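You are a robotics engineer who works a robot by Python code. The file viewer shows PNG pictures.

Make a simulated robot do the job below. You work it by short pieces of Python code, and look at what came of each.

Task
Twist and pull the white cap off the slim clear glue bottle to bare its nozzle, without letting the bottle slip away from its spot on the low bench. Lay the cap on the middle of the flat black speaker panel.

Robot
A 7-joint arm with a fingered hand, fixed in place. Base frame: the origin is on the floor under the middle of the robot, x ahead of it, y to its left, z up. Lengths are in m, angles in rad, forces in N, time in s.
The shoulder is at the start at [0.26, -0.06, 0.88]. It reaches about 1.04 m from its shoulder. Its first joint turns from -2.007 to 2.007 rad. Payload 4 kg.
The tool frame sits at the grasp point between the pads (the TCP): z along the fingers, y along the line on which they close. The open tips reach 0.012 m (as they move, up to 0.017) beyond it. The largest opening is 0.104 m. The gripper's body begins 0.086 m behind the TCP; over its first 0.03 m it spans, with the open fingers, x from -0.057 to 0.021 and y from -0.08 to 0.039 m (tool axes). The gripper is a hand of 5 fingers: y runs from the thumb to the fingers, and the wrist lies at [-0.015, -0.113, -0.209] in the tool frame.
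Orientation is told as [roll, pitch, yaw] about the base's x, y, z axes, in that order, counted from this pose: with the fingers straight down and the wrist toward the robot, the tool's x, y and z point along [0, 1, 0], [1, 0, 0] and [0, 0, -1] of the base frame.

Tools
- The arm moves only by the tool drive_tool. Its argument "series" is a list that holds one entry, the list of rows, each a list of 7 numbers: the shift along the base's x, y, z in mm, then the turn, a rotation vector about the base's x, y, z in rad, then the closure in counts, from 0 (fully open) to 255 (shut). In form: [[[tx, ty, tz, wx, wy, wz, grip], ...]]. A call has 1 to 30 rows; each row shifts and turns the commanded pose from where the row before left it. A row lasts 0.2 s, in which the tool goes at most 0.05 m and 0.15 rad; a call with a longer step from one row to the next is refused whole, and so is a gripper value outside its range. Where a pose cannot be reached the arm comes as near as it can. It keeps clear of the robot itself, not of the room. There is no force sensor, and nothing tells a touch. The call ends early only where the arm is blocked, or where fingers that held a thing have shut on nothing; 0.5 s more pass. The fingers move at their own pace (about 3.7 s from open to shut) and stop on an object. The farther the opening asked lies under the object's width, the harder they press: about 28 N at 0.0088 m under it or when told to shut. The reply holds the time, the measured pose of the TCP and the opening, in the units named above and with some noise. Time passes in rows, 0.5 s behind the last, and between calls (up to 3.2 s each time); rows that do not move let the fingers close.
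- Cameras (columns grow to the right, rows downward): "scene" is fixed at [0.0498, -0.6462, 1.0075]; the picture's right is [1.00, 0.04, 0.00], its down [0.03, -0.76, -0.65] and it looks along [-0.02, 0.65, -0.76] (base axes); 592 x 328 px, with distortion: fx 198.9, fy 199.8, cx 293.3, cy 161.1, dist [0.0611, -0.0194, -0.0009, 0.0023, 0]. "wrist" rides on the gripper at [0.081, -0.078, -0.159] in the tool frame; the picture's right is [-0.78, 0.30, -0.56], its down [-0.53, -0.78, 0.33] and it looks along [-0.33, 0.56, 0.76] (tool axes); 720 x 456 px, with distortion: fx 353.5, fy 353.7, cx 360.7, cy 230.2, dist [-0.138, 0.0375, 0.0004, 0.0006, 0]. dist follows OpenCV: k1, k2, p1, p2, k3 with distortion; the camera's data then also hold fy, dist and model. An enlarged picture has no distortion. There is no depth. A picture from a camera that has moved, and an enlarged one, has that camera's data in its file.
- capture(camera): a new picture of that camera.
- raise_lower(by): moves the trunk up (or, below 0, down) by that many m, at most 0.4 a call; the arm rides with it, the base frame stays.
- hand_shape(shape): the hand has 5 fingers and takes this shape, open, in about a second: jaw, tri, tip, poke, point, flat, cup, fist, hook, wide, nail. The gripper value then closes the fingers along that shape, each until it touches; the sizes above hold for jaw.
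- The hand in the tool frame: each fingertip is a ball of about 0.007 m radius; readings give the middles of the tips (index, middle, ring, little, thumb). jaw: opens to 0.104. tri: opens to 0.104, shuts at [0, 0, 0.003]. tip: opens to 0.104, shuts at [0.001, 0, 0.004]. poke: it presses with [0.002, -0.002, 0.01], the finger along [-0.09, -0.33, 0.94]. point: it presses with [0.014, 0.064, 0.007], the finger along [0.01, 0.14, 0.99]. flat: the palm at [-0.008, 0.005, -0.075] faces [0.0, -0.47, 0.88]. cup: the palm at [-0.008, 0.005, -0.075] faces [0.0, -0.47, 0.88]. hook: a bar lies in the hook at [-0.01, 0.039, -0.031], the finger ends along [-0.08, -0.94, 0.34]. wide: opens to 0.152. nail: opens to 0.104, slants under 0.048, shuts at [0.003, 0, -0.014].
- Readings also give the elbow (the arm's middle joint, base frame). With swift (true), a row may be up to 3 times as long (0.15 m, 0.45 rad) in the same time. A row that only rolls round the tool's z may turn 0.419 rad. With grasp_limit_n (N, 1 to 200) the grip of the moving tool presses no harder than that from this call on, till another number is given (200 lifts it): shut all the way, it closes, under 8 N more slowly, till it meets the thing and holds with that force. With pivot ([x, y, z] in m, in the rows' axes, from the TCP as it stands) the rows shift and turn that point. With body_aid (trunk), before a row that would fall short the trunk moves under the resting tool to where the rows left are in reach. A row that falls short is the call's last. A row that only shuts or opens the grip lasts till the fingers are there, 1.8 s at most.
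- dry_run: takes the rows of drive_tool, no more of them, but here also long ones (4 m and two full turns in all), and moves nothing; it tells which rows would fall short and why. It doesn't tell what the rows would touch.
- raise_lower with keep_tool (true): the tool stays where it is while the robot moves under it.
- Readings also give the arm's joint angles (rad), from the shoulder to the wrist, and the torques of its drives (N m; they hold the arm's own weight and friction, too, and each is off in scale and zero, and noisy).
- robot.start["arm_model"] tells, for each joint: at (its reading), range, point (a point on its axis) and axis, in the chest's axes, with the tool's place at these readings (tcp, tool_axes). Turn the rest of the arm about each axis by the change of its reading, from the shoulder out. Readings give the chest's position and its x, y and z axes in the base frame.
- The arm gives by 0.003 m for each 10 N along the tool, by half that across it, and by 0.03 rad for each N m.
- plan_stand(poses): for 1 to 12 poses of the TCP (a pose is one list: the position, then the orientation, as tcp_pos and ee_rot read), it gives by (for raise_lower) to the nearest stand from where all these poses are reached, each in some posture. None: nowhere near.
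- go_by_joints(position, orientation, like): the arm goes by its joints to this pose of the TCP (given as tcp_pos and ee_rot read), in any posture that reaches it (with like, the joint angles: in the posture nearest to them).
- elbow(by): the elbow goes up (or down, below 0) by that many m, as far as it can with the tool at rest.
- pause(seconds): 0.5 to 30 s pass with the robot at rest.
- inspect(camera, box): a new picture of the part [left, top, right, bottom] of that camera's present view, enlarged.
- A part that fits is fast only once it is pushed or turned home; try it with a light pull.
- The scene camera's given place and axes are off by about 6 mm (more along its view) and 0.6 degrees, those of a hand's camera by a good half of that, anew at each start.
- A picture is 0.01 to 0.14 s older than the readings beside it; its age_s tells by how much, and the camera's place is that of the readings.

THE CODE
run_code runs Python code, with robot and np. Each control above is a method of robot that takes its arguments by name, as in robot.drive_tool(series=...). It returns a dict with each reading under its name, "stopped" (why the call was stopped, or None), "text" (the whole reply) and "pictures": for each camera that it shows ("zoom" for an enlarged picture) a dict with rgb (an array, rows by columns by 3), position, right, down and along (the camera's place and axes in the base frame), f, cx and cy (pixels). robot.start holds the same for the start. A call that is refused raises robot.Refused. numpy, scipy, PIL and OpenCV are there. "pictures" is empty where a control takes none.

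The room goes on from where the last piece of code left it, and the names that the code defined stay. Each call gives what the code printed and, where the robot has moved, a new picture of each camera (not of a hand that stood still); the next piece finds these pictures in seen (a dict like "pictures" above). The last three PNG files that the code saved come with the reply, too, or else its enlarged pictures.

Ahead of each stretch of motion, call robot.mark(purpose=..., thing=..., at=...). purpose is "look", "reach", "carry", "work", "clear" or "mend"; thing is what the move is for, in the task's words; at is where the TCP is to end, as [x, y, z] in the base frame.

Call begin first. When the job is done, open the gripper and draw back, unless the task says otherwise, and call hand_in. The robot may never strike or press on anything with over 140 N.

Request:
begin()

```text
The code runs in /workdir/runs/start0.
clock: 0.0
tcp_pos: [0.2055, -0.4929, 0.7231]
ee_rot: [0.002, 0.0, 0.001]
grip_width: 0.1038
shape: jaw
fingertips: [[0.0058, 0.058, 0.0031], [-0.0108, 0.058, 0.0036], [-0.0282, 0.0591, -0.0003], [-0.0427, 0.0575, -0.0187], [0.0004, -0.0593, 0.0014]]
joint angles: [1.342, 0.642, -0.75, 2.068, -2.091, -1.274, 0.386]
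joint torques: [2.11, -20.53, -6.6, -5.91, 0.1, -0.88, 0.11]
elbow: [0.2985, -0.336, 1.2029]
trunk travel left (down, up): [-0.415, 0.495]
chest position: [0.2603, -0.0017, 0.8788]
chest axes: [[1.0, 0.0002, -0.0006], [-0.0002, 1.0, 0.0011], [0.0006, -0.0011, 1.0]]
at 0 s; pictures: scene, wrist
```

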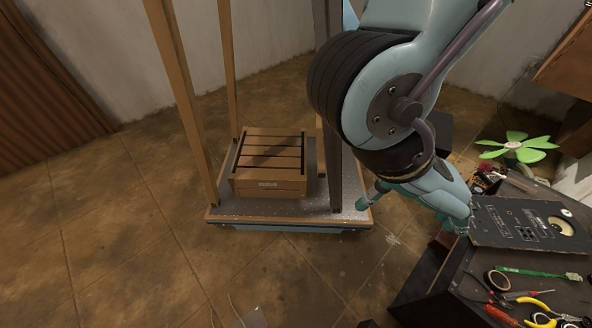

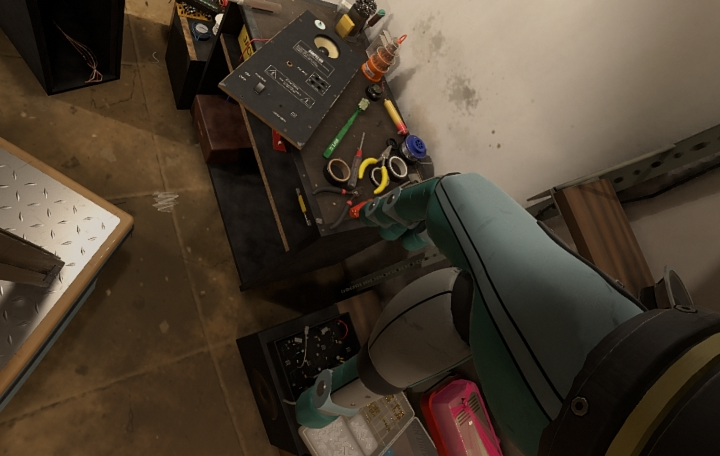

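```python
import json
print({k:v for k,v in robot.start.items() if k not in('pictures',)})
for k,p in robot.start['pictures'].items():
    print(k,{a:b for a,b in p.items() if a!='rgb'})
r=robot.inspect(camera='wrist',box=[200,0,460,240])
r2=robot.inspect(camera='scene',box=[430,120,592,328])
```

```text
{'stopped': None, 'text': 'clock: 0.0\ntcp_pos: [0.2055, -0.4929, 0.7231]\nee_rot: [0.002, 0.0, 0.001]\ngrip_width: 0.1038\nshape: jaw\nfingertips: [[0.0058, 0.058, 0.0031], [-0.0108, 0.058, 0.0036], [-0.0282, 0.0591, -0.0003], [-0.0427, 0.0575, -0.0187], [0.0004, -0.0593, 0.0014]]\njoint angles: [1.342, 0.642, -0.75, 2.068, -2.091, -1.274, 0.386]\njoint torques: [2.11, -20.53, -6.6, -5.91, 0.1, -0.88, 0.11]\nelbow: [0.2985, -0.336, 1.2029]\ntrunk travel left (down, up): [-0.415, 0.495]\nchest position: [0.2603, -0.0017, 0.8788]\nchest axes: [[1.0, 0.0002, -0.0006], [-0.0002, 1.0, 0.0011], [0.0006, -0.0011, 1.0]]', 'clock': 0.0, 'tcp_pos': [0.2055, -0.4929, 0.7231], 'ee_rot': [0.002, 0.0, 0.001], 'grip_width': 0.1038, 'shape': 'jaw', 'fingertips': [[0.0058, 0.058, 0.0031], [-0.0108, 0.058, 0.0036], [-0.0282, 0.0591, -0.0003], [-0.0427, 0.0575, -0.0187], [0.0004, -0.0593, 0.0014]], 'joint angles': [1.342, 0.642, -0.75, 2.068, -2.091, -1.274, 0.386], 'joint torques': [2.11, -20.53, -6.6, -5.91, 0.1, -0.88, 0.11], 'elbow': [0.2985, -0.336, 1.2029], 'trunk travel left (down, up)': [-0.415, 0.495], 'chest position': [0.2603, -0.0017, 0.8788], 'chest axes': [[1.0, 0.0002, -0.0006], [-0.0002, 1.0, 0.0011], [0.0006, -0.0011, 1.0]], 'arm_model': {'at': [1.34268, 0.64211, -0.74979, 2.06769, -2.0916, -1.27426, 0.38554], 'range': [[-1.95477, 1.95477], [-0.31416, 2.70526], [-2.56563, 2.56563], [0.03491, 2.56563], [-2.86234, 2.86234], [-2.00713, 2.00713], [-3.00197, 3.00197]], 'point':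 [[-0.0005, -0.0592, -0.0994], [-0.0006, -0.059, 0.0006], [0.0166, -0.1331, 0.1026], [0.0354, -0.3351, 0.3229], [-0.0339, -0.4127, 0.2505], [-0.1697, -0.5048, 0.0544], [-0.1275, -0.5049, -0.0014]], 'axis': [[0.0006, -0.0011, -1.0], [0.9741, 0.2262, 0.0004], [0.1349, -0.5825, 0.8016], [0.8366, -0.3666, -0.4072], [-0.5311, -0.3601, -0.767], [-0.2995, 0.9265, -0.2276], [0.6028, -0.0011, -0.7979]], 'slides': [False, False, False, False, False, False, False], 'tcp': [-0.056, -0.4901, -0.1547], 'tool_axes': [[0.0005, 1.0, -0.001], [1.0, -0.0005, 0.0013], [0.0013, -0.001, -1.0]]}}
scene {'position': array([ 0.0498, -0.6462,  1.0075]), 'right': array([0.9993, 0.0361, 0.    ]), 'down': array([ 0.0276, -0.763 , -0.6458]), 'along': array([-0.0233,  0.6453, -0.7635]), 'f': 198.9, 'cx': 293.3, 'cy': 161.1, 'fy': 199.8, 'dist': array([ 0.0611, -0.0194, -0.0009,  0.0023,  0.    ]), 'model': 'radial', 'age_s': 0.112}
wrist {'position': array([ 0.1268, -0.4113,  0.8828]), 'right': array([ 0.2972, -0.7769,  0.5552]), 'down': array([-0.7764, -0.5351, -0.3331]), 'along': array([ 0.5558, -0.3321, -0.7621]), 'f': 353.5, 'cx': 360.7, 'cy': 230.2, 'fy': 353.7, 'dist': array([-0.138 ,  0.0375,  0.0004,  0.0006,  0.    ]), 'model': 'radial', 'age_s': 0.106}
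at 0 s; pictures: 002_zoom.png, 003_zoom.png
```

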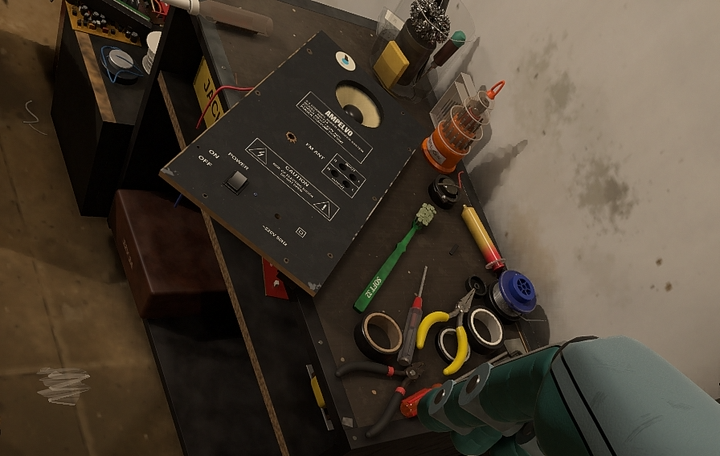

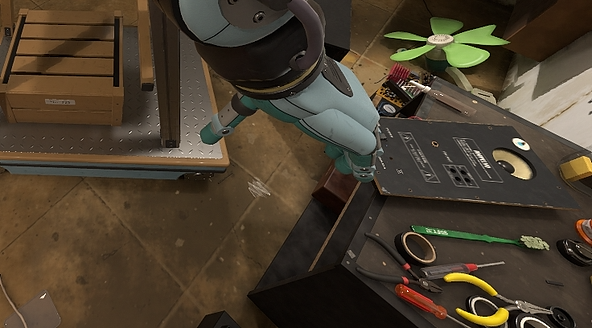

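```python
r=robot.inspect(camera='wrist',box=[200,0,320,76])
r2=robot.inspect(camera='scene',box=[470,155,560,205])
r3=robot.inspect(camera='scene',box=[460,150,592,260])
for q in (r,r2,r3):
    print({a:b for a,b in q['pictures']['zoom'].items() if a!='rgb'})
```

```text
{'position': array([ 0.1268, -0.4113,  0.8828]), 'right': array([ 0.2972, -0.7769,  0.5552]), 'down': array([-0.7764, -0.5351, -0.3331]), 'along': array([ 0.5558, -0.3321, -0.7621]), 'f': 1743.9, 'cx': 896.5, 'cy': 1239.2, 'age_s': 0.106}
{'position': array([ 0.0498, -0.6462,  1.0075]), 'right': array([0.9993, 0.0361, 0.    ]), 'down': array([ 0.0276, -0.763 , -0.6458]), 'along': array([-0.0233,  0.6453, -0.7635]), 'f': 1362.2, 'cx': -1149.9, 'cy': 39.3, 'age_s': 0.112}
{'position': array([ 0.0498, -0.6462,  1.0075]), 'right': array([0.9993, 0.0361, 0.    ]), 'down': array([ 0.0276, -0.763 , -0.6458]), 'along': array([-0.0233,  0.6453, -0.7635]), 'f': 620.5, 'cx': -351.6, 'cy': 32.7, 'age_s': 0.112}
at 0 s; pictures: 004_zoom.png, 005_zoom.png, 006_zoom.png
```

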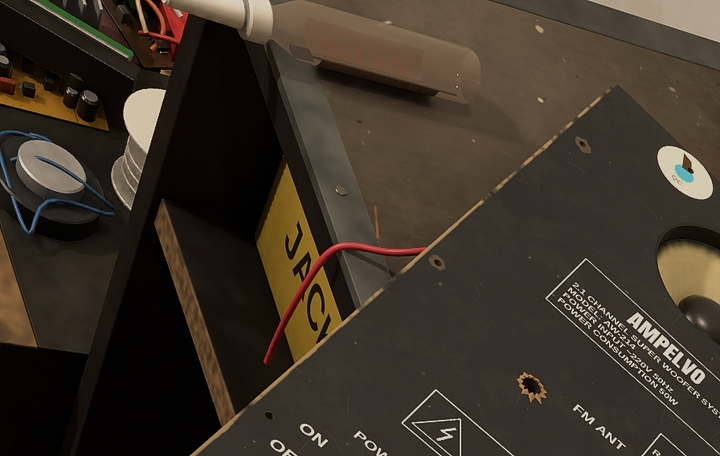

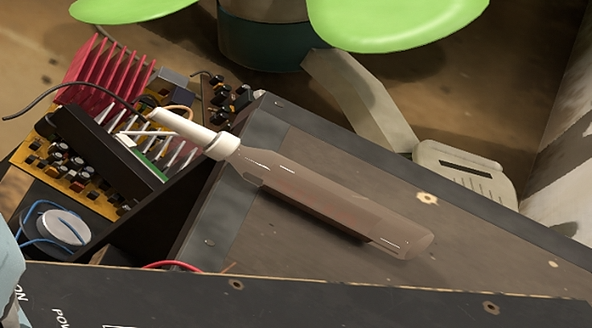

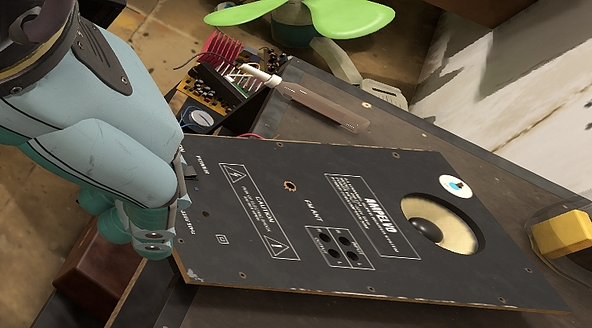

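```python
import cv2
from PIL import Image
from scipy.spatial.transform import Rotation as Rot
def ray(p,u,v):
    if 'dist' in p and p.get('dist') is not None:
        K=np.array([[p['f'],0,p['cx']],[0,p.get('fy',p['f']),p['cy']],[0,0,1]])
        x,y=cv2.undistortPoints(np.array([[[u,v]]],float),K,np.array(p['dist']))[0,0]
    else:
        x=(u-p['cx'])/p['f'];y=(v-p['cy'])/p['f']
    d=np.array(p['right'])*x+np.array(p['down'])*y+np.array(p['along'])
    return np.array(p['position']),d/np.linalg.norm(d)
def tri(*rays):
    A=np.zeros((3,3));b=np.zeros(3)
    for o,d in rays:
        M=np.eye(3)-np.outer(d,d);A+=M;b+=M@o
    x=np.linalg.solve(A,b)
    return x,[float(np.linalg.norm(np.cross(x-o,d))) for o,d in rays]
def onz(r,z):
    o,d=r;return o+d*(z-o[2])/d[2]
def proj(p,X):
    X=np.atleast_2d(X)-np.array(p['position'])
    c=np.stack([X@np.array(p['right']),X@np.array(p['down']),X@np.array(p['along'])],1)
    if p.get('dist') is not None:
        K=np.array([[p['f'],0,p['cx']],[0,p.get('fy',p['f']),p['cy']],[0,0,1]])
        return cv2.projectPoints(c,np.zeros(3),np.zeros(3),K,np.array(p['dist']))[0][:,0]
    return np.stack([c[:,0]/c[:,2]*p['f']+p['cx'],c[:,1]/c[:,2]*p['f']+p['cy']],1)
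np.set_printoptions(precision=4,suppress=True)
W1=r['pictures']['zoom'];S1=r2['pictures']['zoom'];S2=r3['pictures']['zoom']
for n,a,b in [('collar',(258,18),(222,146)),('bottom',(470,78),(420,243)),('screw1',(437,263),(236,285)),('screw2',(583,144),(491,308)),('rivet',(341,191),(210,242))]:
    print(n,tri(ray(W1,*a),ray(S1,*b)))
for n,a,b in [('hole',(531,386),(290,186)),('corner',(618,85),(439,152)),('qc',(685,171),(456,187))]:
    print(n,tri(ray(W1,*a),ray(S2,*b)))
r4=robot.inspect(camera='scene',box=[488,168,536,196])
r5=robot.inspect(camera='wrist',box=[200,0,400,160])
```

```text
collar (array([ 0.7453, -0.2069,  0.4292]), [0.0028968152074674465, 0.0028968152074675454])
bottom (array([ 0.8003, -0.2665,  0.4324]), [0.004205093874362358, 0.004205093874362483])
screw1 (array([ 0.6675, -0.309 ,  0.4588]), [0.0032150454607032474, 0.003215045460703473])
screw2 (array([ 0.7761, -0.3166,  0.4582]), [0.003034136760787247, 0.003034136760787036])
rivet (array([ 0.7114, -0.2618,  0.4217]), [0.0034978685911289096, 0.003497868591128817])
hole (array([ 0.6464, -0.3559,  0.4614]), [0.003380704981341574, 0.003380704981341486])
corner (array([ 0.8221, -0.3113,  0.4576]), [0.0031556426186405604, 0.003155642618640571])
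qc (array([ 0.8096, -0.349 ,  0.4572]), [0.002992119699422003, 0.0029921196994221653])
at 0 s; pictures: 007_zoom.png, 008_zoom.png
```

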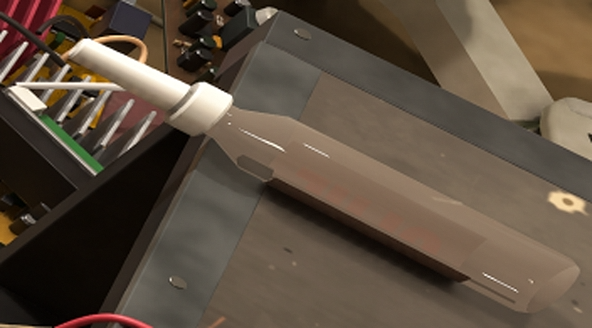

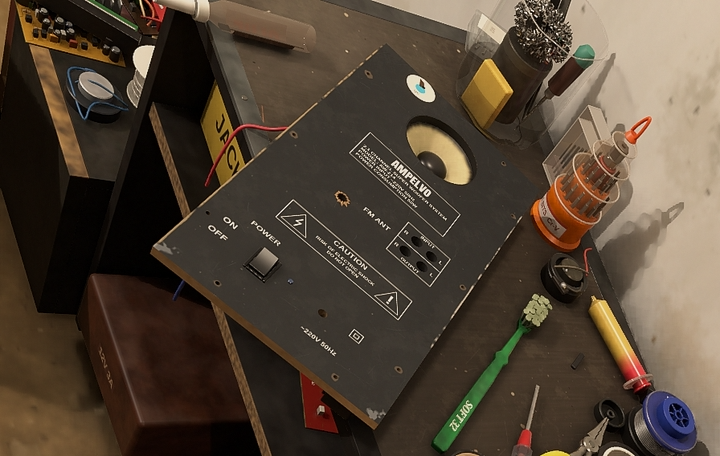

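```python
R0=np.array([[0,1,0],[1,0,0],[0,0,-1.]]).T
def Rof(e): return Rot.from_euler('xyz',e).as_matrix()@R0
def eof(R): return Rot.from_matrix(R@R0.T).as_euler('xyz')
cur={'p':np.array(robot.start['tcp_pos']),'R':Rof(robot.start['ee_rot']),'g':0}
def rows_to(p,R,g=None,n=None,p0=None,Rs=None,g0=None,vmax=0.04,wmax=0.12,smooth=True):
    p0=cur['p'] if p0 is None else p0; Rs=cur['R'] if Rs is None else Rs; g0=cur['g'] if g0 is None else g0
    g=g0 if g is None else g
    d=np.array(p)-p0; w=Rot.from_matrix(R@Rs.T).as_rotvec()
    k=1.5 if smooth else 1
    if n is None: n=max(1,int(np.ceil(k*max(np.linalg.norm(d)/vmax,np.linalg.norm(w)/wmax))))
    t=np.linspace(0,1,n+1); s=3*t**2-2*t**3 if smooth else t
    return [[*map(float,d*1000*(s[i+1]-s[i])),*map(float,w*(s[i+1]-s[i])),float(round(g0+(g-g0)*t[i+1]))] for i in range(n)]
def drive(rows,**kw):
    r=robot.drive_tool(series=[rows],**kw)
    for q in rows:
        cur['p']=cur['p']+np.array(q[:3])/1000
        cur['R']=Rot.from_rotvec(q[3:6]).as_matrix()@cur['R']
        cur['g']=q[6]
    print(r['text']); print('cmd',cur['p'],eof(cur['R']))
    return r
rows=rows_to([0.60,-0.26,0.64],Rof([0,0,0.6]))
print(len(rows))
print(robot.dry_run(series=[rows])['text'])
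print(robot.dry_run(series=[rows_to([0.73,-0.19,0.43],Rof([0,0,0.75]),n=10)])['text'])
```

```text
18
every row is in reach
fingertips at the last pose, as now bent (base frame): [[0.644, -0.22, 0.638], [0.654, -0.234, 0.637], [0.664, -0.248, 0.641], [0.67, -0.261, 0.66], [0.55, -0.291, 0.639]]
every row is in reach
fingertips at the last pose, as now bent (base frame): [[0.767, -0.144, 0.428], [0.78, -0.156, 0.427], [0.791, -0.168, 0.431], [0.8, -0.181, 0.45], [0.686, -0.228, 0.429]]
at 0 s; pictures: scene, wrist
```

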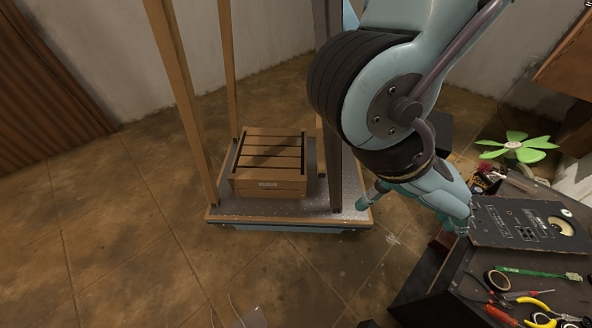

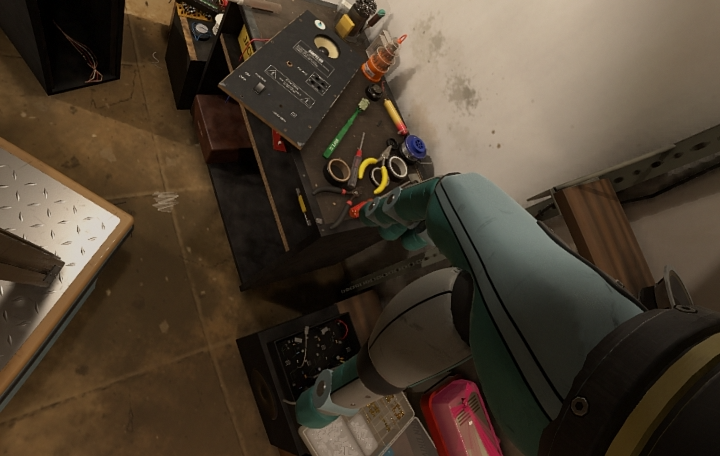

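```python
P0=dict(robot.start['pictures']); W0b=r5['pictures']['zoom']; S0b=r4['pictures']['zoom']
robot.mark(purpose='reach',thing='white cap of the glue bottle',at=[0.66,-0.22,0.58])
r=drive(rows_to([0.66,-0.22,0.58],Rof([0,0,0.7])))
P1={k:v for k,v in r['pictures'].items()}
```

```text
clock: 5.7
tcp_pos: [0.6589, -0.2186, 0.5793]
ee_rot: [-0.003, -0.001, 0.699]
grip_width: 0.1038
shape: jaw
fingertips: [[0.0058, 0.058, 0.0031], [-0.0108, 0.058, 0.0036], [-0.0282, 0.0591, -0.0003], [-0.0427, 0.0575, -0.0187], [0.0004, -0.0593, 0.0014]]
joint angles: [0.52, 0.766, -0.147, 2.276, -1.461, -0.73, 0.185]
joint torques: [2.71, -22.73, -3.25, -3.33, -0.16, -0.97, 0.1]
elbow: [0.5381, -0.2257, 1.1565]
joints allow a turn about the tool's z of: [2.094, -4.887]
trunk travel left (down, up): [-0.415, 0.495]
chest position: [0.2606, -0.0014, 0.8789]
chest axes: [[1.0, 0.0, -0.0011], [0.0, 1.0, 0.0007], [0.0011, -0.0007, 1.0]]
cmd [ 0.66 -0.22  0.58] [0.  0.  0.7]
at 6 s; pictures: scene, wrist
```

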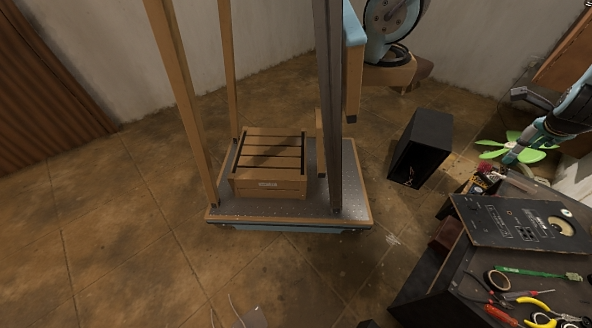

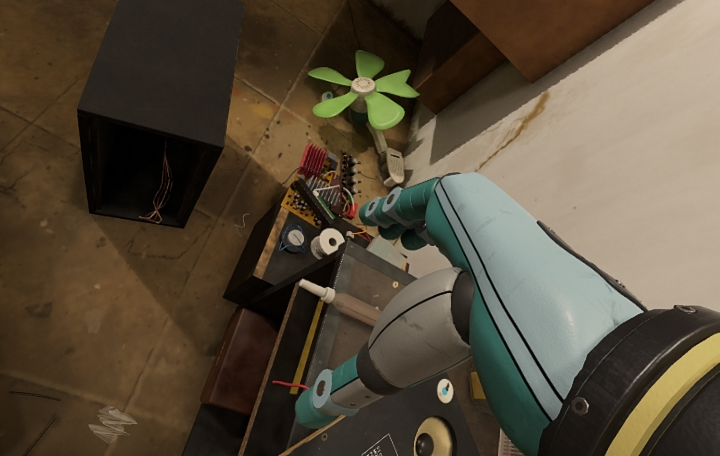

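```python
W2=robot.inspect(camera='wrist',box=[285,260,405,336])['pictures']['zoom']
W2b=robot.inspect(camera='wrist',box=[220,180,440,420])['pictures']['zoom']
S3=robot.inspect(camera='scene',box=[430,150,592,270])['pictures']['zoom']
```

```text
at 6 s; pictures: 014_zoom.png, 015_zoom.png, 016_zoom.png
```

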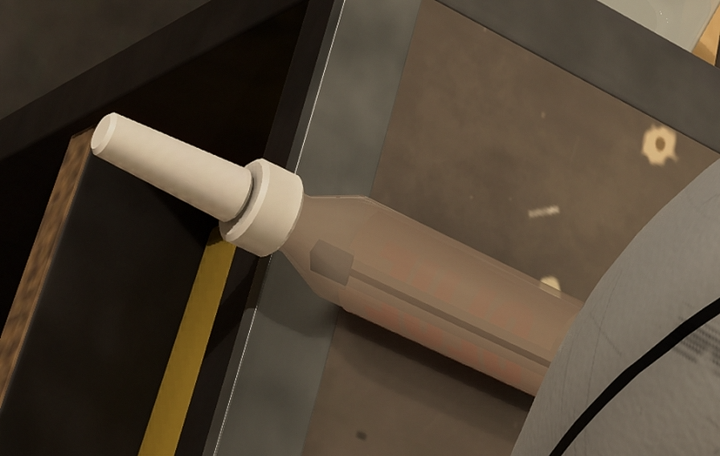

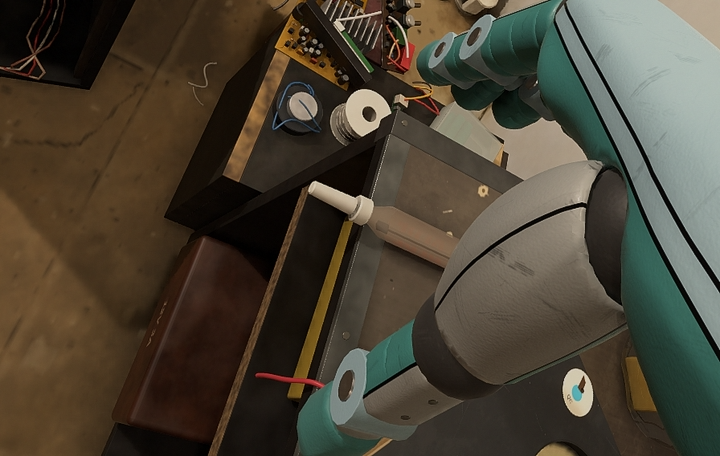

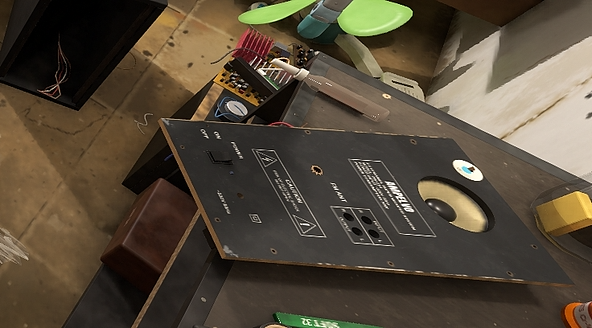

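```python
Image.fromarray(W2['rgb']).resize((1440,912),Image.LANCZOS).save('w2.png')
Image.fromarray(W1['rgb'][:150,130:520]).resize((1560,600),Image.LANCZOS).save('w1.png')
Image.fromarray(S0b['rgb']).resize((1480,820),Image.LANCZOS).save('s0.png')
print('tip',tri(ray(W2,103,134),ray(S0b,73,50)))
print('cap base',tri(ray(W2,238,194),ray(S0b,184,100)))
print('chip',tri(ray(W2,659,145),ray(S0b,567,202)))
print('rivet',tri(ray(W2b,346,336),ray(S0b,177,282)),tri(ray(W2b,346,336),ray(W1,341,191)))
print('rivet2',tri(ray(W2b,404,123),ray(S0b,302,34)))
print('qc',tri(ray(W2b,578,393),ray(W1,685,171)),tri(ray(W2b,578,393),ray(S2,456,187)))
print({a:b for a,b in W2.items() if a!='rgb'})
```

```text
tip (array([ 0.7019, -0.198 ,  0.4474]), [0.0018021794332562114, 0.0018021794332560173])
cap base (array([ 0.7204, -0.2157,  0.4484]), [0.002764838180432683, 0.0027648381804326245])
chip (array([ 0.8166, -0.2407,  0.4386]), [0.0026689281350137793, 0.0026689281350135256])
rivet (array([ 0.6918, -0.2717,  0.4407]), [0.0021538923156015103, 0.002153892315601617]) (array([ 0.6904, -0.2694,  0.436 ]), [0.002323552530587992, 0.0023235525305880765])
rivet2 (array([ 0.7802, -0.1834,  0.4393]), [0.0027284417699800644, 0.0027284417699801034])
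qc (array([ 0.7841, -0.353 ,  0.4719]), [0.0020193580790659467, 0.0020193580790657945]) (array([ 0.7885, -0.3558,  0.473 ]), [0.0024481357588730037, 0.0024481357588732097])
{'position': array([ 0.5446, -0.2077,  0.7387]), 'right': array([ 0.7235, -0.404 ,  0.5596]), 'down': array([-0.2505, -0.9092, -0.3325]), 'along': array([ 0.6431,  0.1003, -0.7591]), 'f': 2070.1, 'cx': 454.3, 'cy': -174.7, 'age_s': 0.078}
at 6 s; pictures: w2.png, w1.png, s0.png
```

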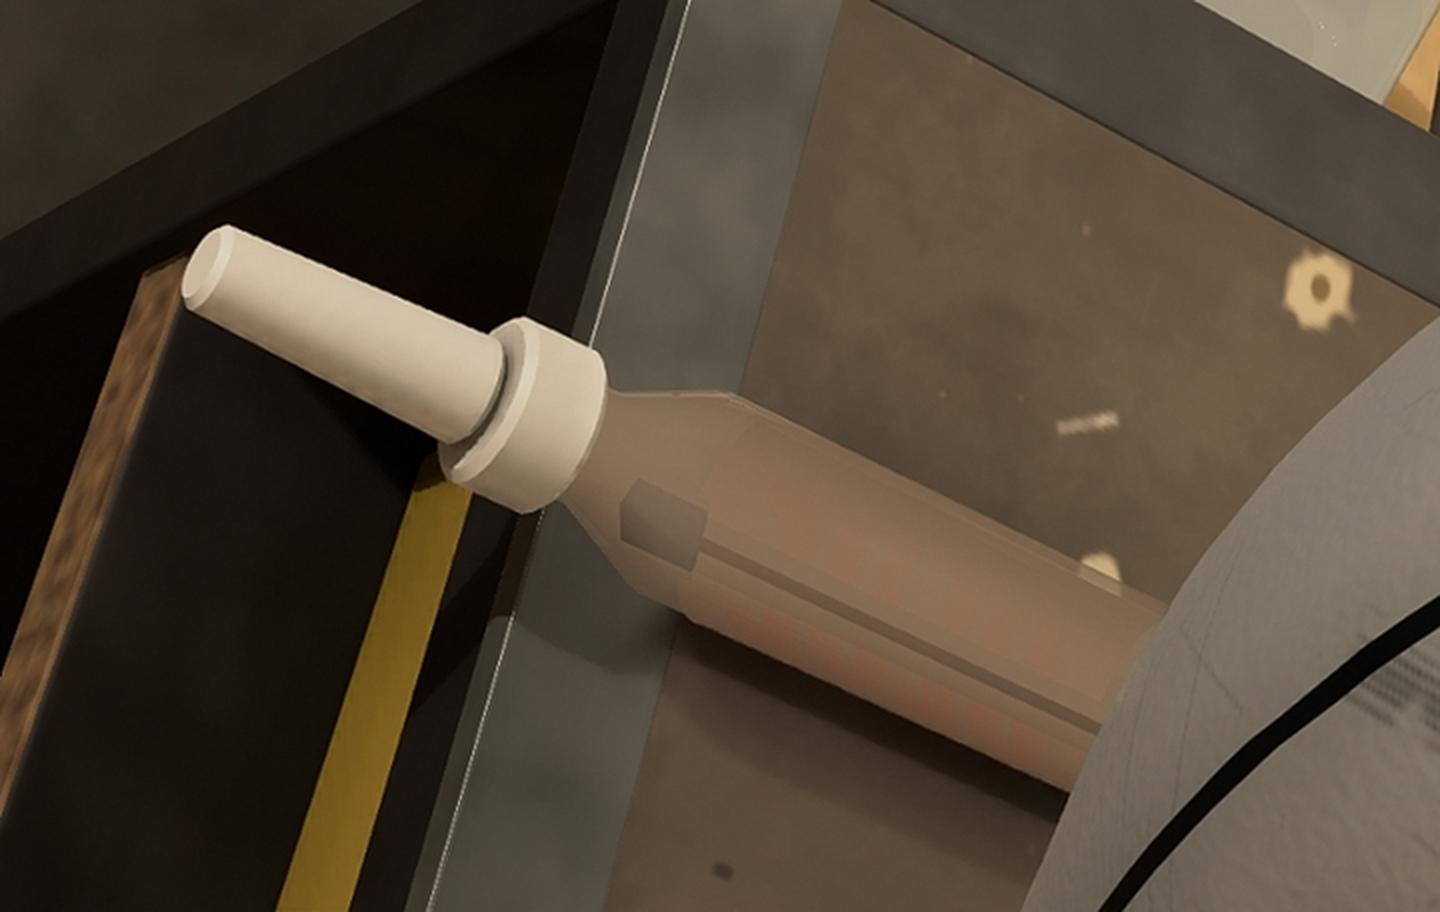

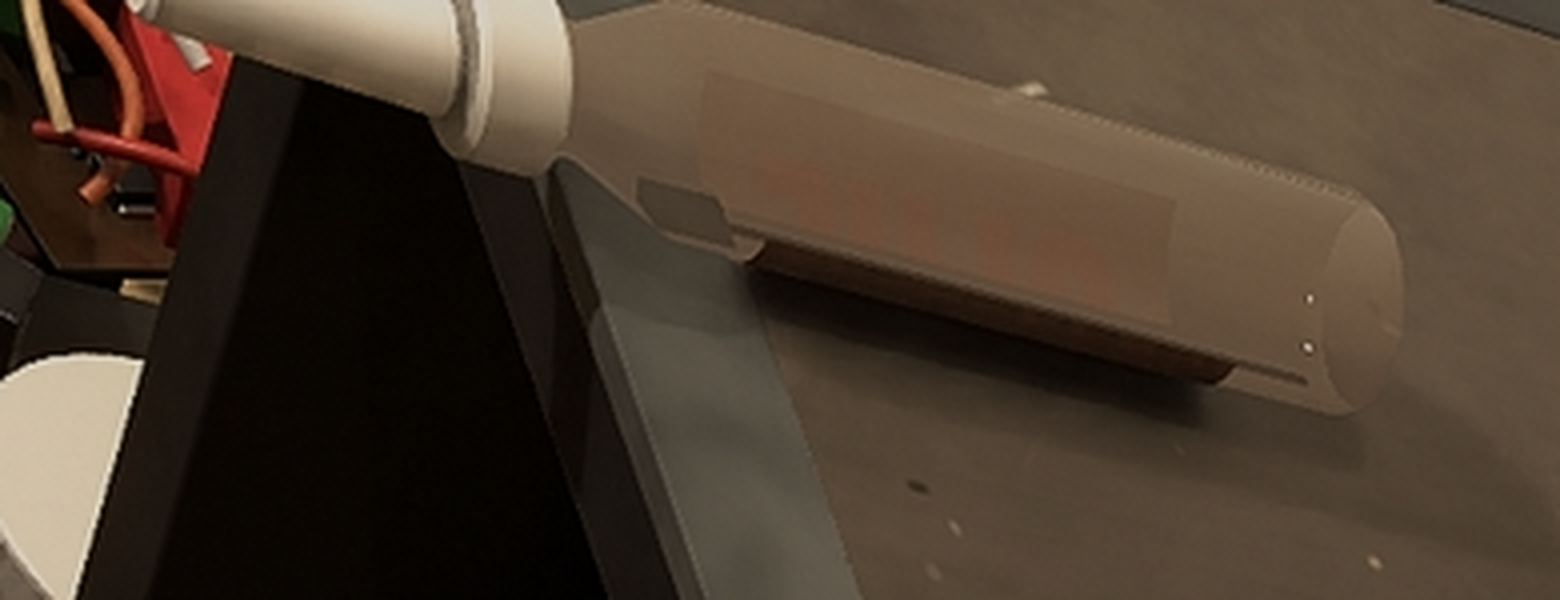

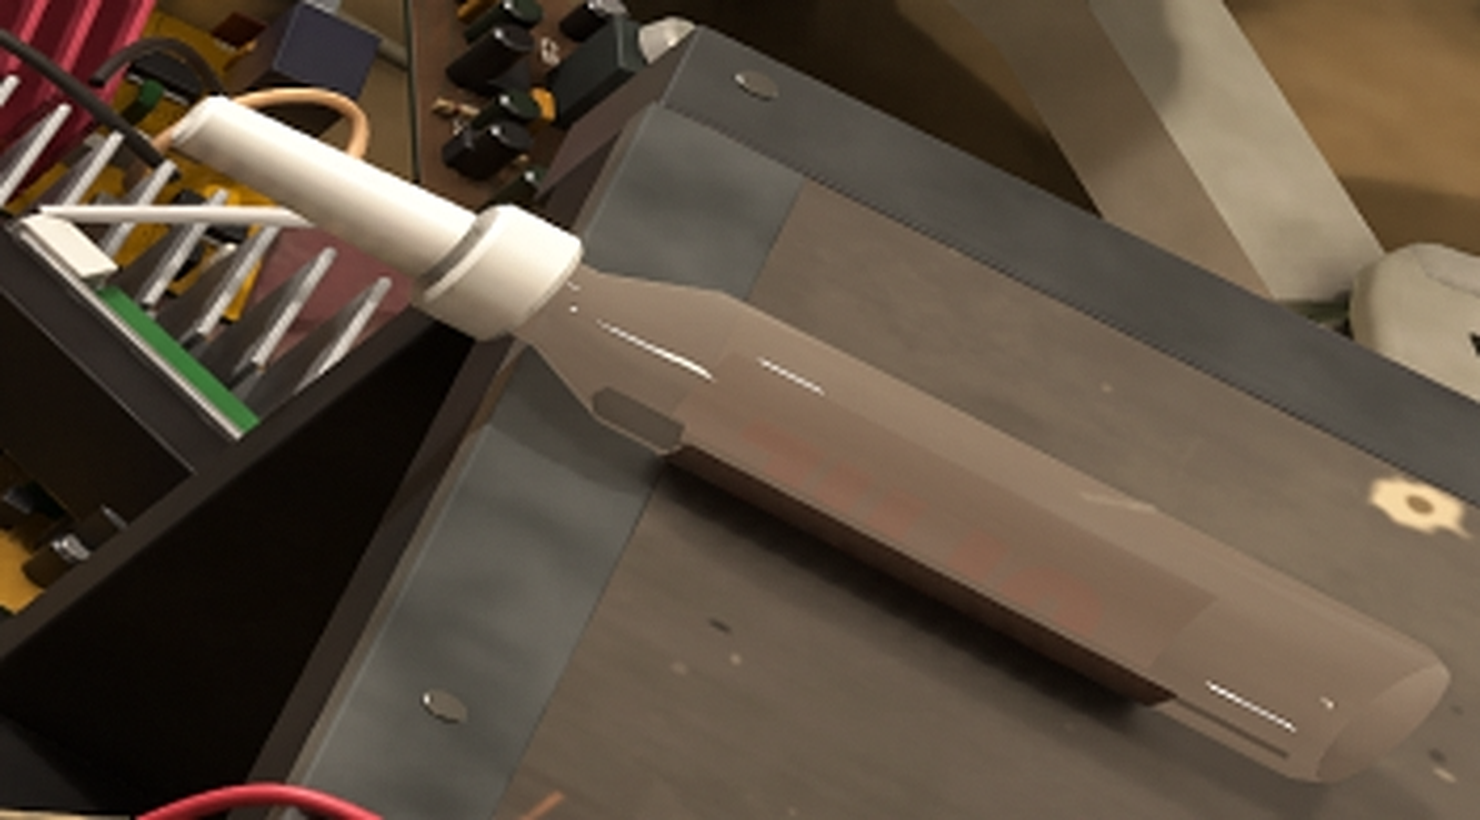

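```python
last=r
def tool(rd): return np.array(rd['tcp_pos']),Rof(rd['ee_rot'])
def overlay(p,rd,name,extra=None,scale=2):
    t,R=tool(rd)
    im=cv2.resize(np.ascontiguousarray(p['rgb']),None,fx=scale,fy=scale,interpolation=cv2.INTER_CUBIC)
    for ft in rd['fingertips']:
        X=t+R@np.array(ft); u=(proj(p,X)[0]+0.5)*scale-0.5
        dz=(X-p['position'])@p['along']
        cv2.circle(im,tuple(int(round(x)) for x in u),int(0.007/dz*p['f']*scale),(255,255,0),1,cv2.LINE_AA)
        cv2.circle(im,tuple(int(round(x)) for x in u),2,(255,0,0),-1)
    if extra is not None:
        for u in proj(p,extra):
            cv2.circle(im,tuple(int(round((x+0.5)*scale-0.5)) for x in u),3,(255,0,255),-1)
    Image.fromarray(im).save(name)
RD1=r
F1=robot.inspect(camera='wrist',box=[335,175,455,265])['pictures']['zoom']
F2=robot.inspect(camera='wrist',box=[270,355,390,445])['pictures']['zoom']
overlay(F1,RD1,'f1.png');overlay(F2,RD1,'f2.png')
t,R=tool(RD1)
print(R.T@(F1['position']-t),R.T@F1['right'],R.T@F1['down'],R.T@F1['along'])
import os;print(os.listdir('.'))
```

```text
[ 0.0814 -0.0803 -0.1597] [-0.7765  0.2944 -0.557 ] [-0.5338 -0.7771  0.3333] [-0.3347  0.5561  0.7607]
['now.json', '.link', 's0.png', 'w2.png', '.new', '.mark', 'f2.png', '.shown', 'printed.txt', 'pics', 'f1.png', 'w1.png']
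at 6 s; pictures: f1.png, f2.png
```

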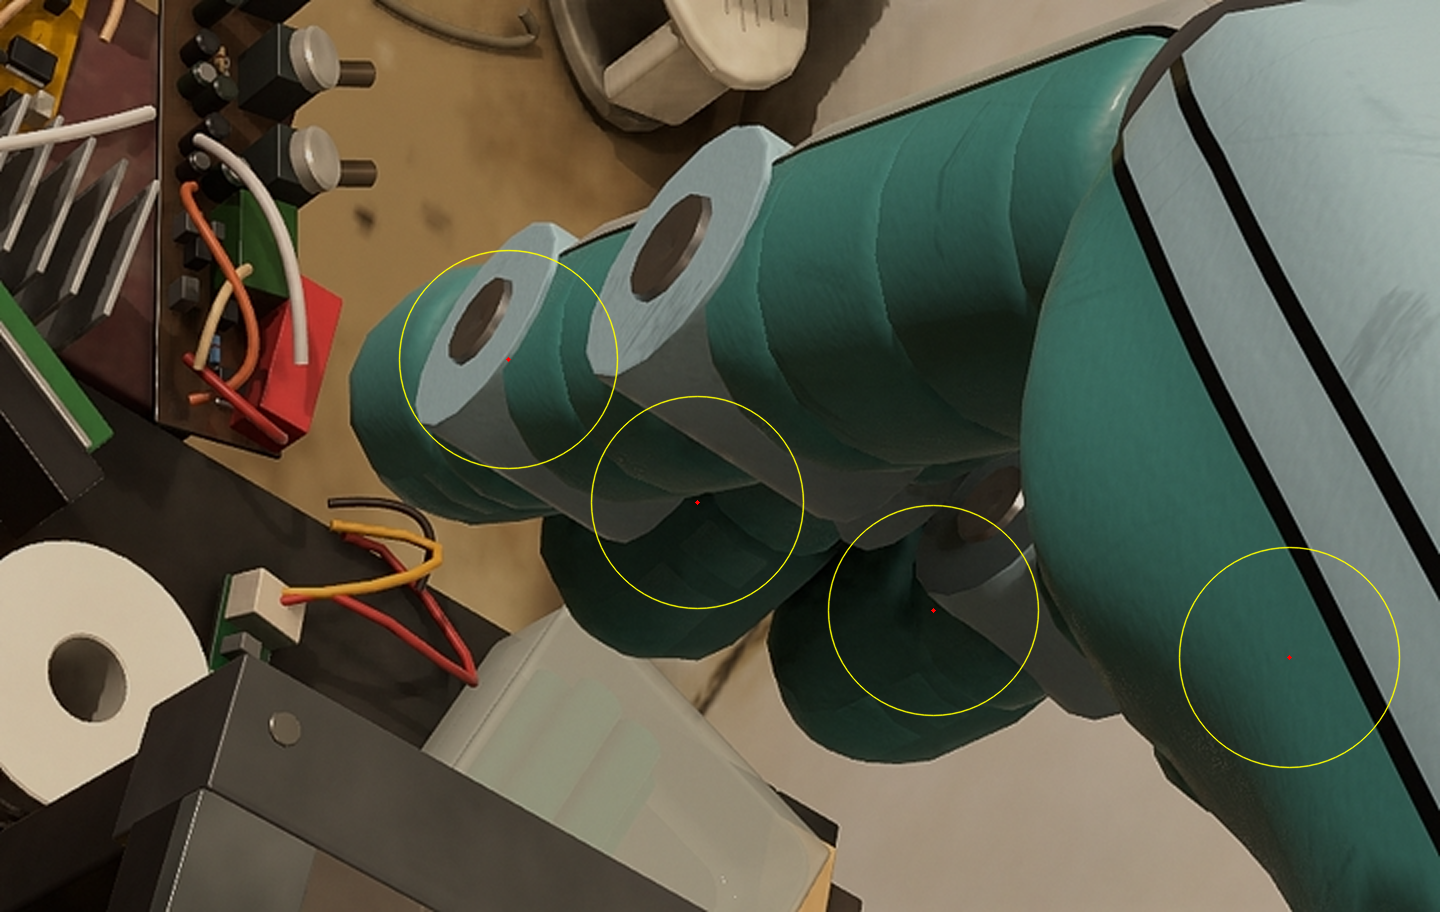

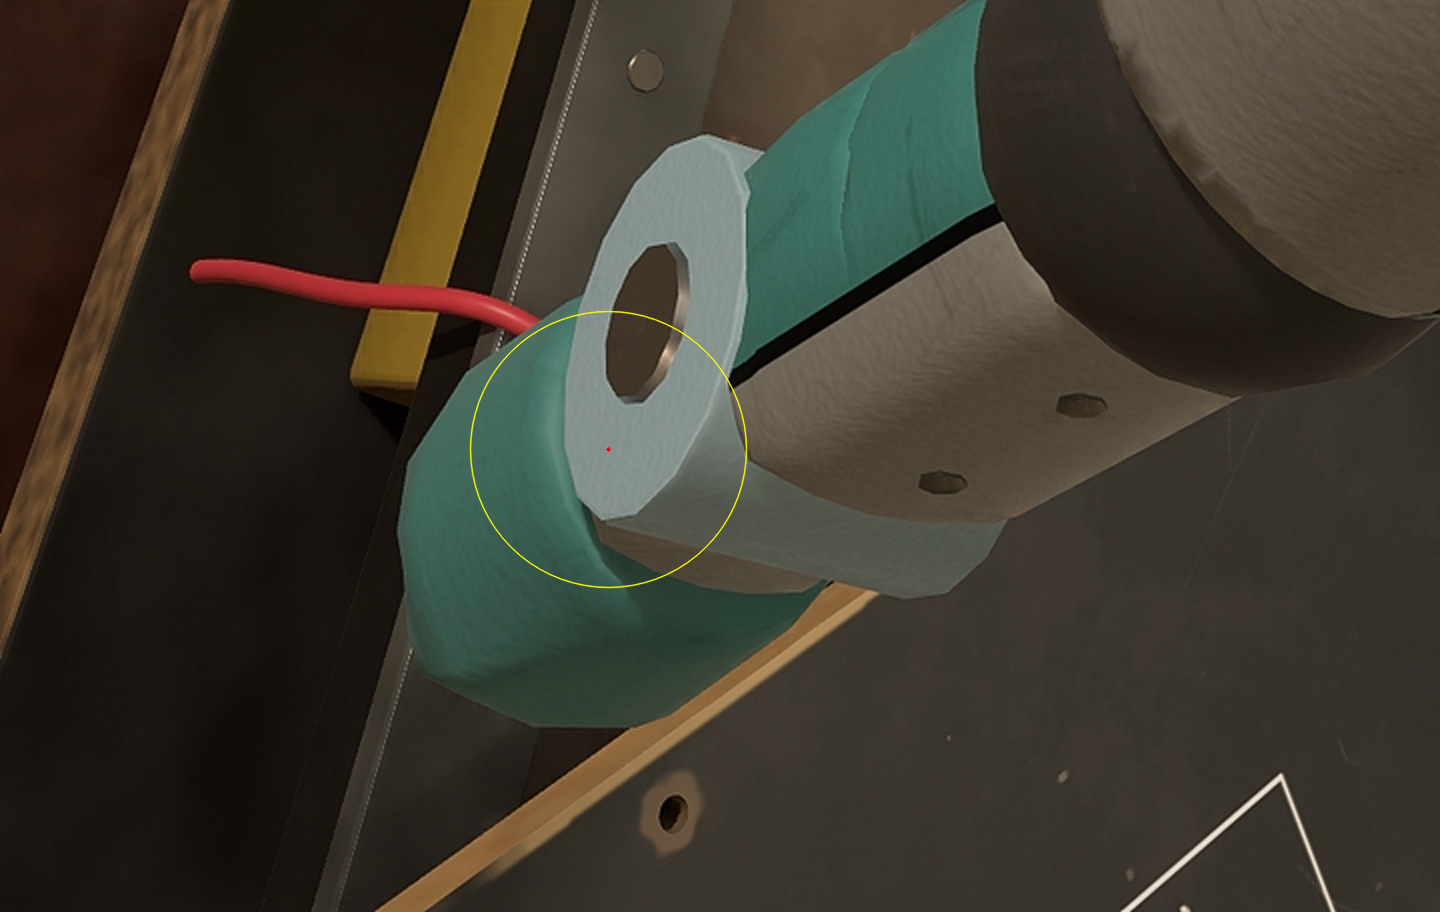

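```python
B1=robot.inspect(camera='wrist',box=[60,90,260,240])['pictures']['zoom']
SB=robot.inspect(camera='scene',box=[375,100,465,200])['pictures']['zoom']
Image.fromarray(B1['rgb']).resize((1440,912),Image.LANCZOS).point(lambda v:int(255*(v/255)**0.6)).save('a.png')
Image.fromarray(SB['rgb']).resize((1184,656),Image.LANCZOS).point(lambda v:int(255*(v/255)**0.6)).save('b.png')
Image.fromarray(P0['wrist']['rgb'][:228,:360]).resize((1440,912),Image.LANCZOS).point(lambda v:int(255*(v/255)**0.6)).save('c.png')
```

```text
at 6 s; pictures: a.png, b.png, c.png
```

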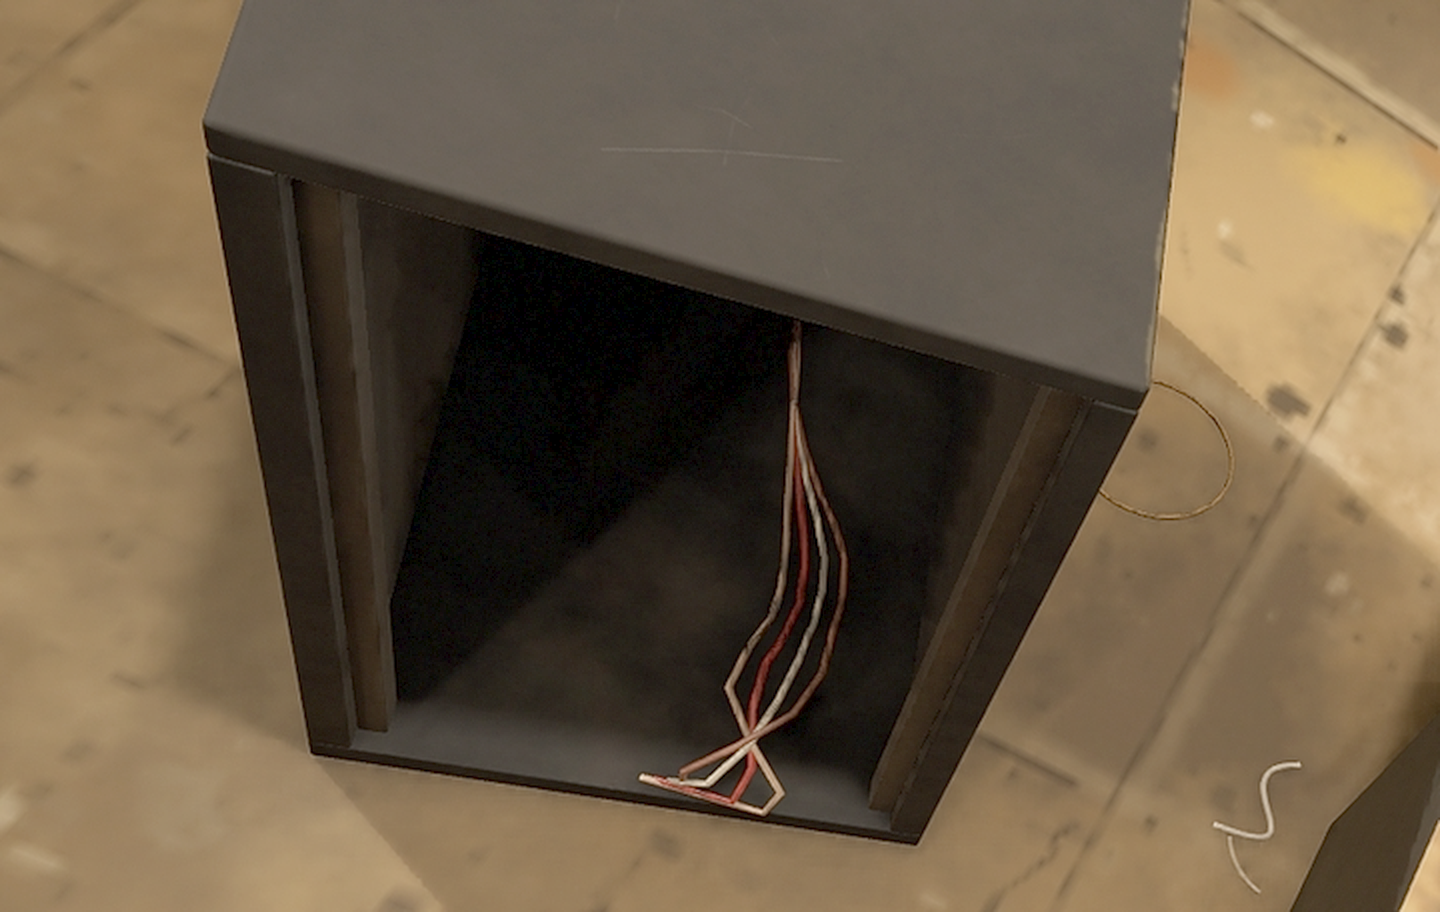

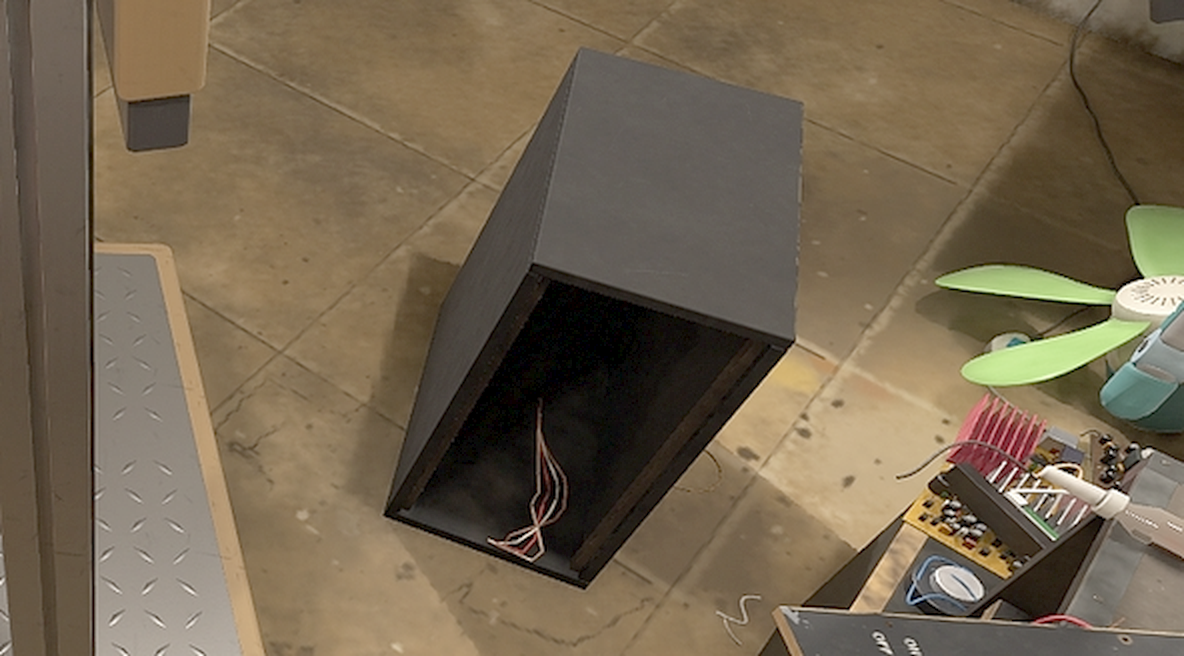

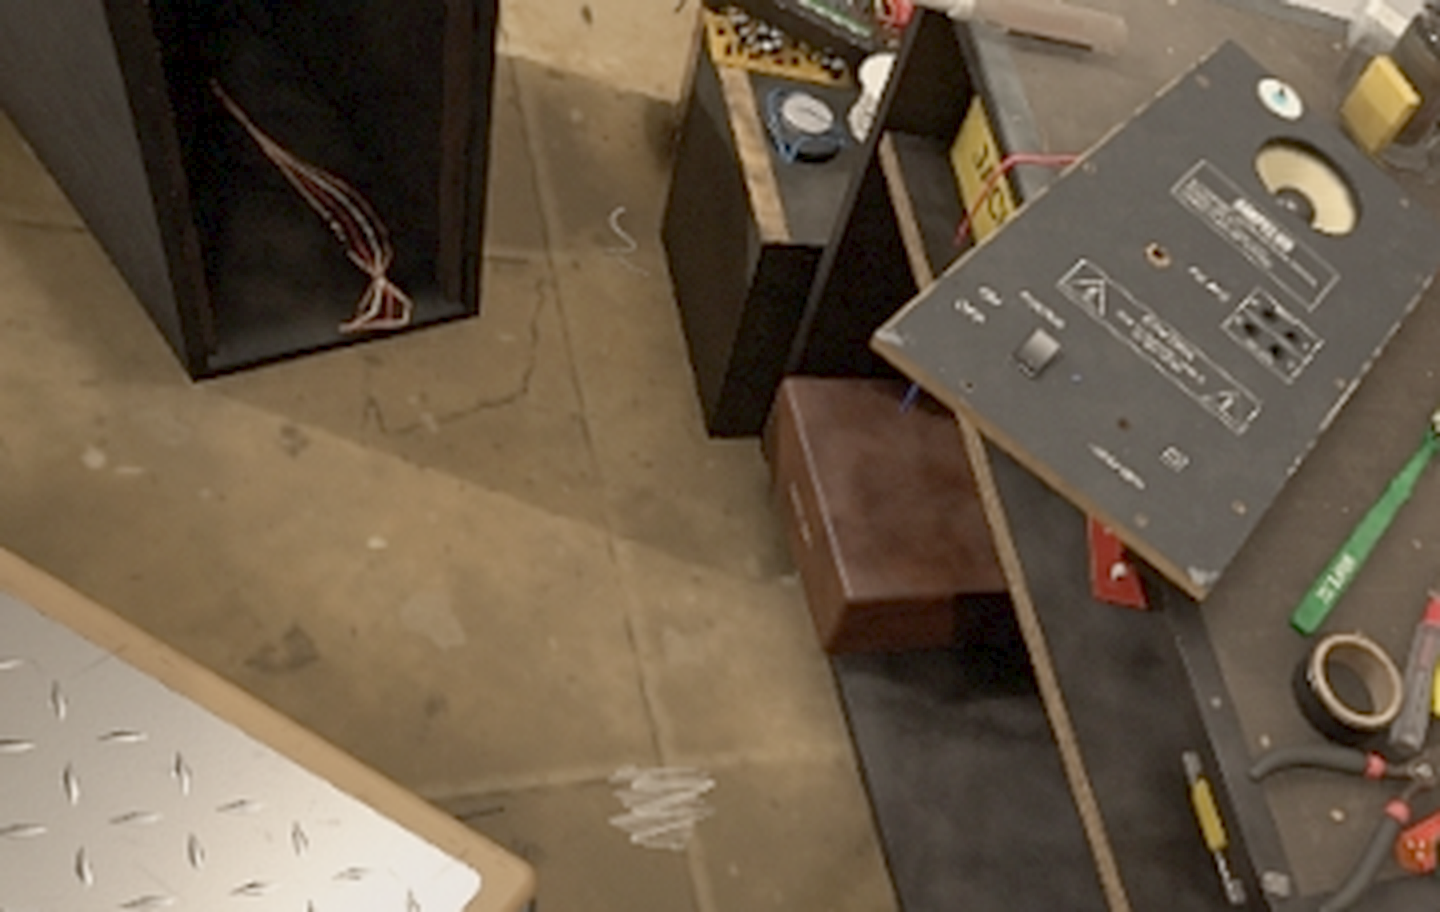

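```python
from scipy.optimize import least_squares
def U(u,v,s): return ((u+0.5)/s-0.5,(v+0.5)/s-0.5)
WA=P0['wrist']
obs={ # name: list of (view id, picture, uv)
'rivet1':[('A',W1,(341,191)),('B',F2,U(645,70,2)),('S',S0b,U(444,706,2.5))],
'rivet2':[('B',F1,U(285,729,2)),('S',S0b,U(756,84,2.5))],
'screw1':[('A',W1,(437,263)),('B',F2,U(673,813,2)),('S',S1,(236,285))],
'screw2':[('A',W1,(583,144)),('S',S1,(491,308))],
'qc':[('A',W1,(685,171)),('B',W2b,(578,393)),('S',S2,(456,187))],
'hole':[('A',W1,(531,386)),('S',S2,(290,186))],
'chip':[('B',W2,U(1320,289,2)),('S',S0b,U(1418,503,2.5))],
'wire':[('A',W1,(267,362)),('B',F2,U(195,271,2))],
'boxL':[('A',WA,U(194,380,4)),('B',B1,U(311,754,2)),('S',SB,U(384,516,2))],
'boxR':[('A',WA,U(479,315,4)),('B',B1,U(917,845,2)),('S',SB,U(585,589,2))],
'boxTL':[('B',B1,U(204,122,2)),('S',SB,U(533,264,2))],
'boxTR':[('B',B1,U(1149,391,2)),('S',SB,U(794,341,2))],
'ww':[('A',WA,U(626,208,4)),('B',B1,U(1300,765,2)),('S',SB,U(761,597,2))],
'wend':[('A',WA,U(340,329,4)),('B',B1,U(640,777,2)),('S',SB,U(488,541,2))],
'tip':[('B',W2,U(203,267,2)),('S',S0b,U(186,124,2.5))],
}
knownz={'boxL':0,'boxR':0}
def corr(p,x):
    M=np.stack([p['right'],p['down'],p['along']],1)
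    q=dict(p); q['position']=p['position']+M@x[:3]
    M2=M@Rot.from_rotvec(x[3:6]).as_matrix()
    q['right'],q['down'],q['along']=M2.T
    return q
def BA(obs):
    names=list(obs); views=sorted({v for o in obs.values() for v,_,_ in o if v!='S'})
    X0=np.concatenate([tri(*[ray(p,*uv) for _,p,uv in obs[n]])[0] for n in names])
    nv=len(views)
    def off(x,v): return x[6:12] if v=='S' else x[:6]+x[12+6*views.index(v):18+6*views.index(v)]
    def res(x):
        out=[x[:3]/0.003,x[3:6]/0.005,x[6:9]/np.array([0.005,0.005,0.009]),x[9:12]/0.008]
        for i in range(nv): out+=[x[12+6*i:15+6*i]/0.0005,x[15+6*i:18+6*i]/0.001]
        X=x[12+6*nv:].reshape(-1,3)
        for n,Xi in zip(names,X):
            for v,p,uv in obs[n]:
                out.append((proj(corr(p,off(x,v)),Xi)[0]-uv)/p['f']/0.001)
            if n in knownz: out.append([(Xi[2]-knownz[n])/0.002])
        return np.concatenate(out)
    s=least_squares(res,np.concatenate([np.zeros(12+6*nv),X0]),loss='soft_l1',x_scale=0.01)
    C=np.linalg.inv(s.jac.T@s.jac); sd=np.sqrt(np.diag(C))
    print('cost',s.cost,'wrist',s.x[:6],sd[:6],'scene',s.x[6:12])
    pts=dict(zip(names,s.x[12+6*nv:].reshape(-1,3)))
    for n,e in zip(names,sd[12+6*nv:].reshape(-1,3)): print(n,pts[n],e)
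    return {**{v:off(s.x,v) for v in views+['S']},'W':s.x[:6]},pts
OFF,PTS=BA(obs)
overlay(corr(F1,OFF['B']),RD1,'f1.png');overlay(corr(F2,OFF['B']),RD1,'f2.png')
```

```text
cost 5.572031680626452 wrist [-0.0004 -0.0019  0.0004  0.0021  0.0075  0.0006] [0.0028 0.0026 0.0022 0.0032 0.0033 0.0031] scene [-0.003   0.001  -0.0069  0.0062 -0.0053  0.0033]
rivet1 [ 0.695  -0.2694  0.4368] [0.0029 0.0029 0.0027]
rivet2 [ 0.7839 -0.1803  0.4368] [0.0033 0.0031 0.003 ]
screw1 [ 0.6548 -0.3144  0.4712] [0.0029 0.0029 0.0027]
screw2 [ 0.7598 -0.3223  0.4715] [0.0043 0.0033 0.0034]
qc [ 0.7912 -0.3546  0.4713] [0.0034 0.0032 0.0029]
hole [ 0.6359 -0.3598  0.4721] [0.0036 0.003  0.0034]
chip [ 0.8199 -0.2383  0.4366] [0.0035 0.0032 0.003 ]
wire [ 0.6669 -0.2747  0.3778] [0.0029 0.0028 0.0027]
boxL [0.5831 0.0914 0.0003] [0.0028 0.0028 0.0017]
boxR [ 0.7407  0.0171 -0.0004] [0.0033 0.0031 0.0018]
boxTL [0.5835 0.0921 0.3219] [0.0023 0.0032 0.003 ]
boxTR [0.7421 0.0183 0.3202] [0.0031 0.0033 0.0033]
ww [0.8903 0.012  0.0023] [0.0045 0.0037 0.0039]
wend [0.6642 0.0592 0.01  ] [0.0031 0.003  0.0029]
tip [ 0.705  -0.1948  0.4445] [0.0029 0.0029 0.0029]
at 6 s; pictures: f1.png, f2.png
```

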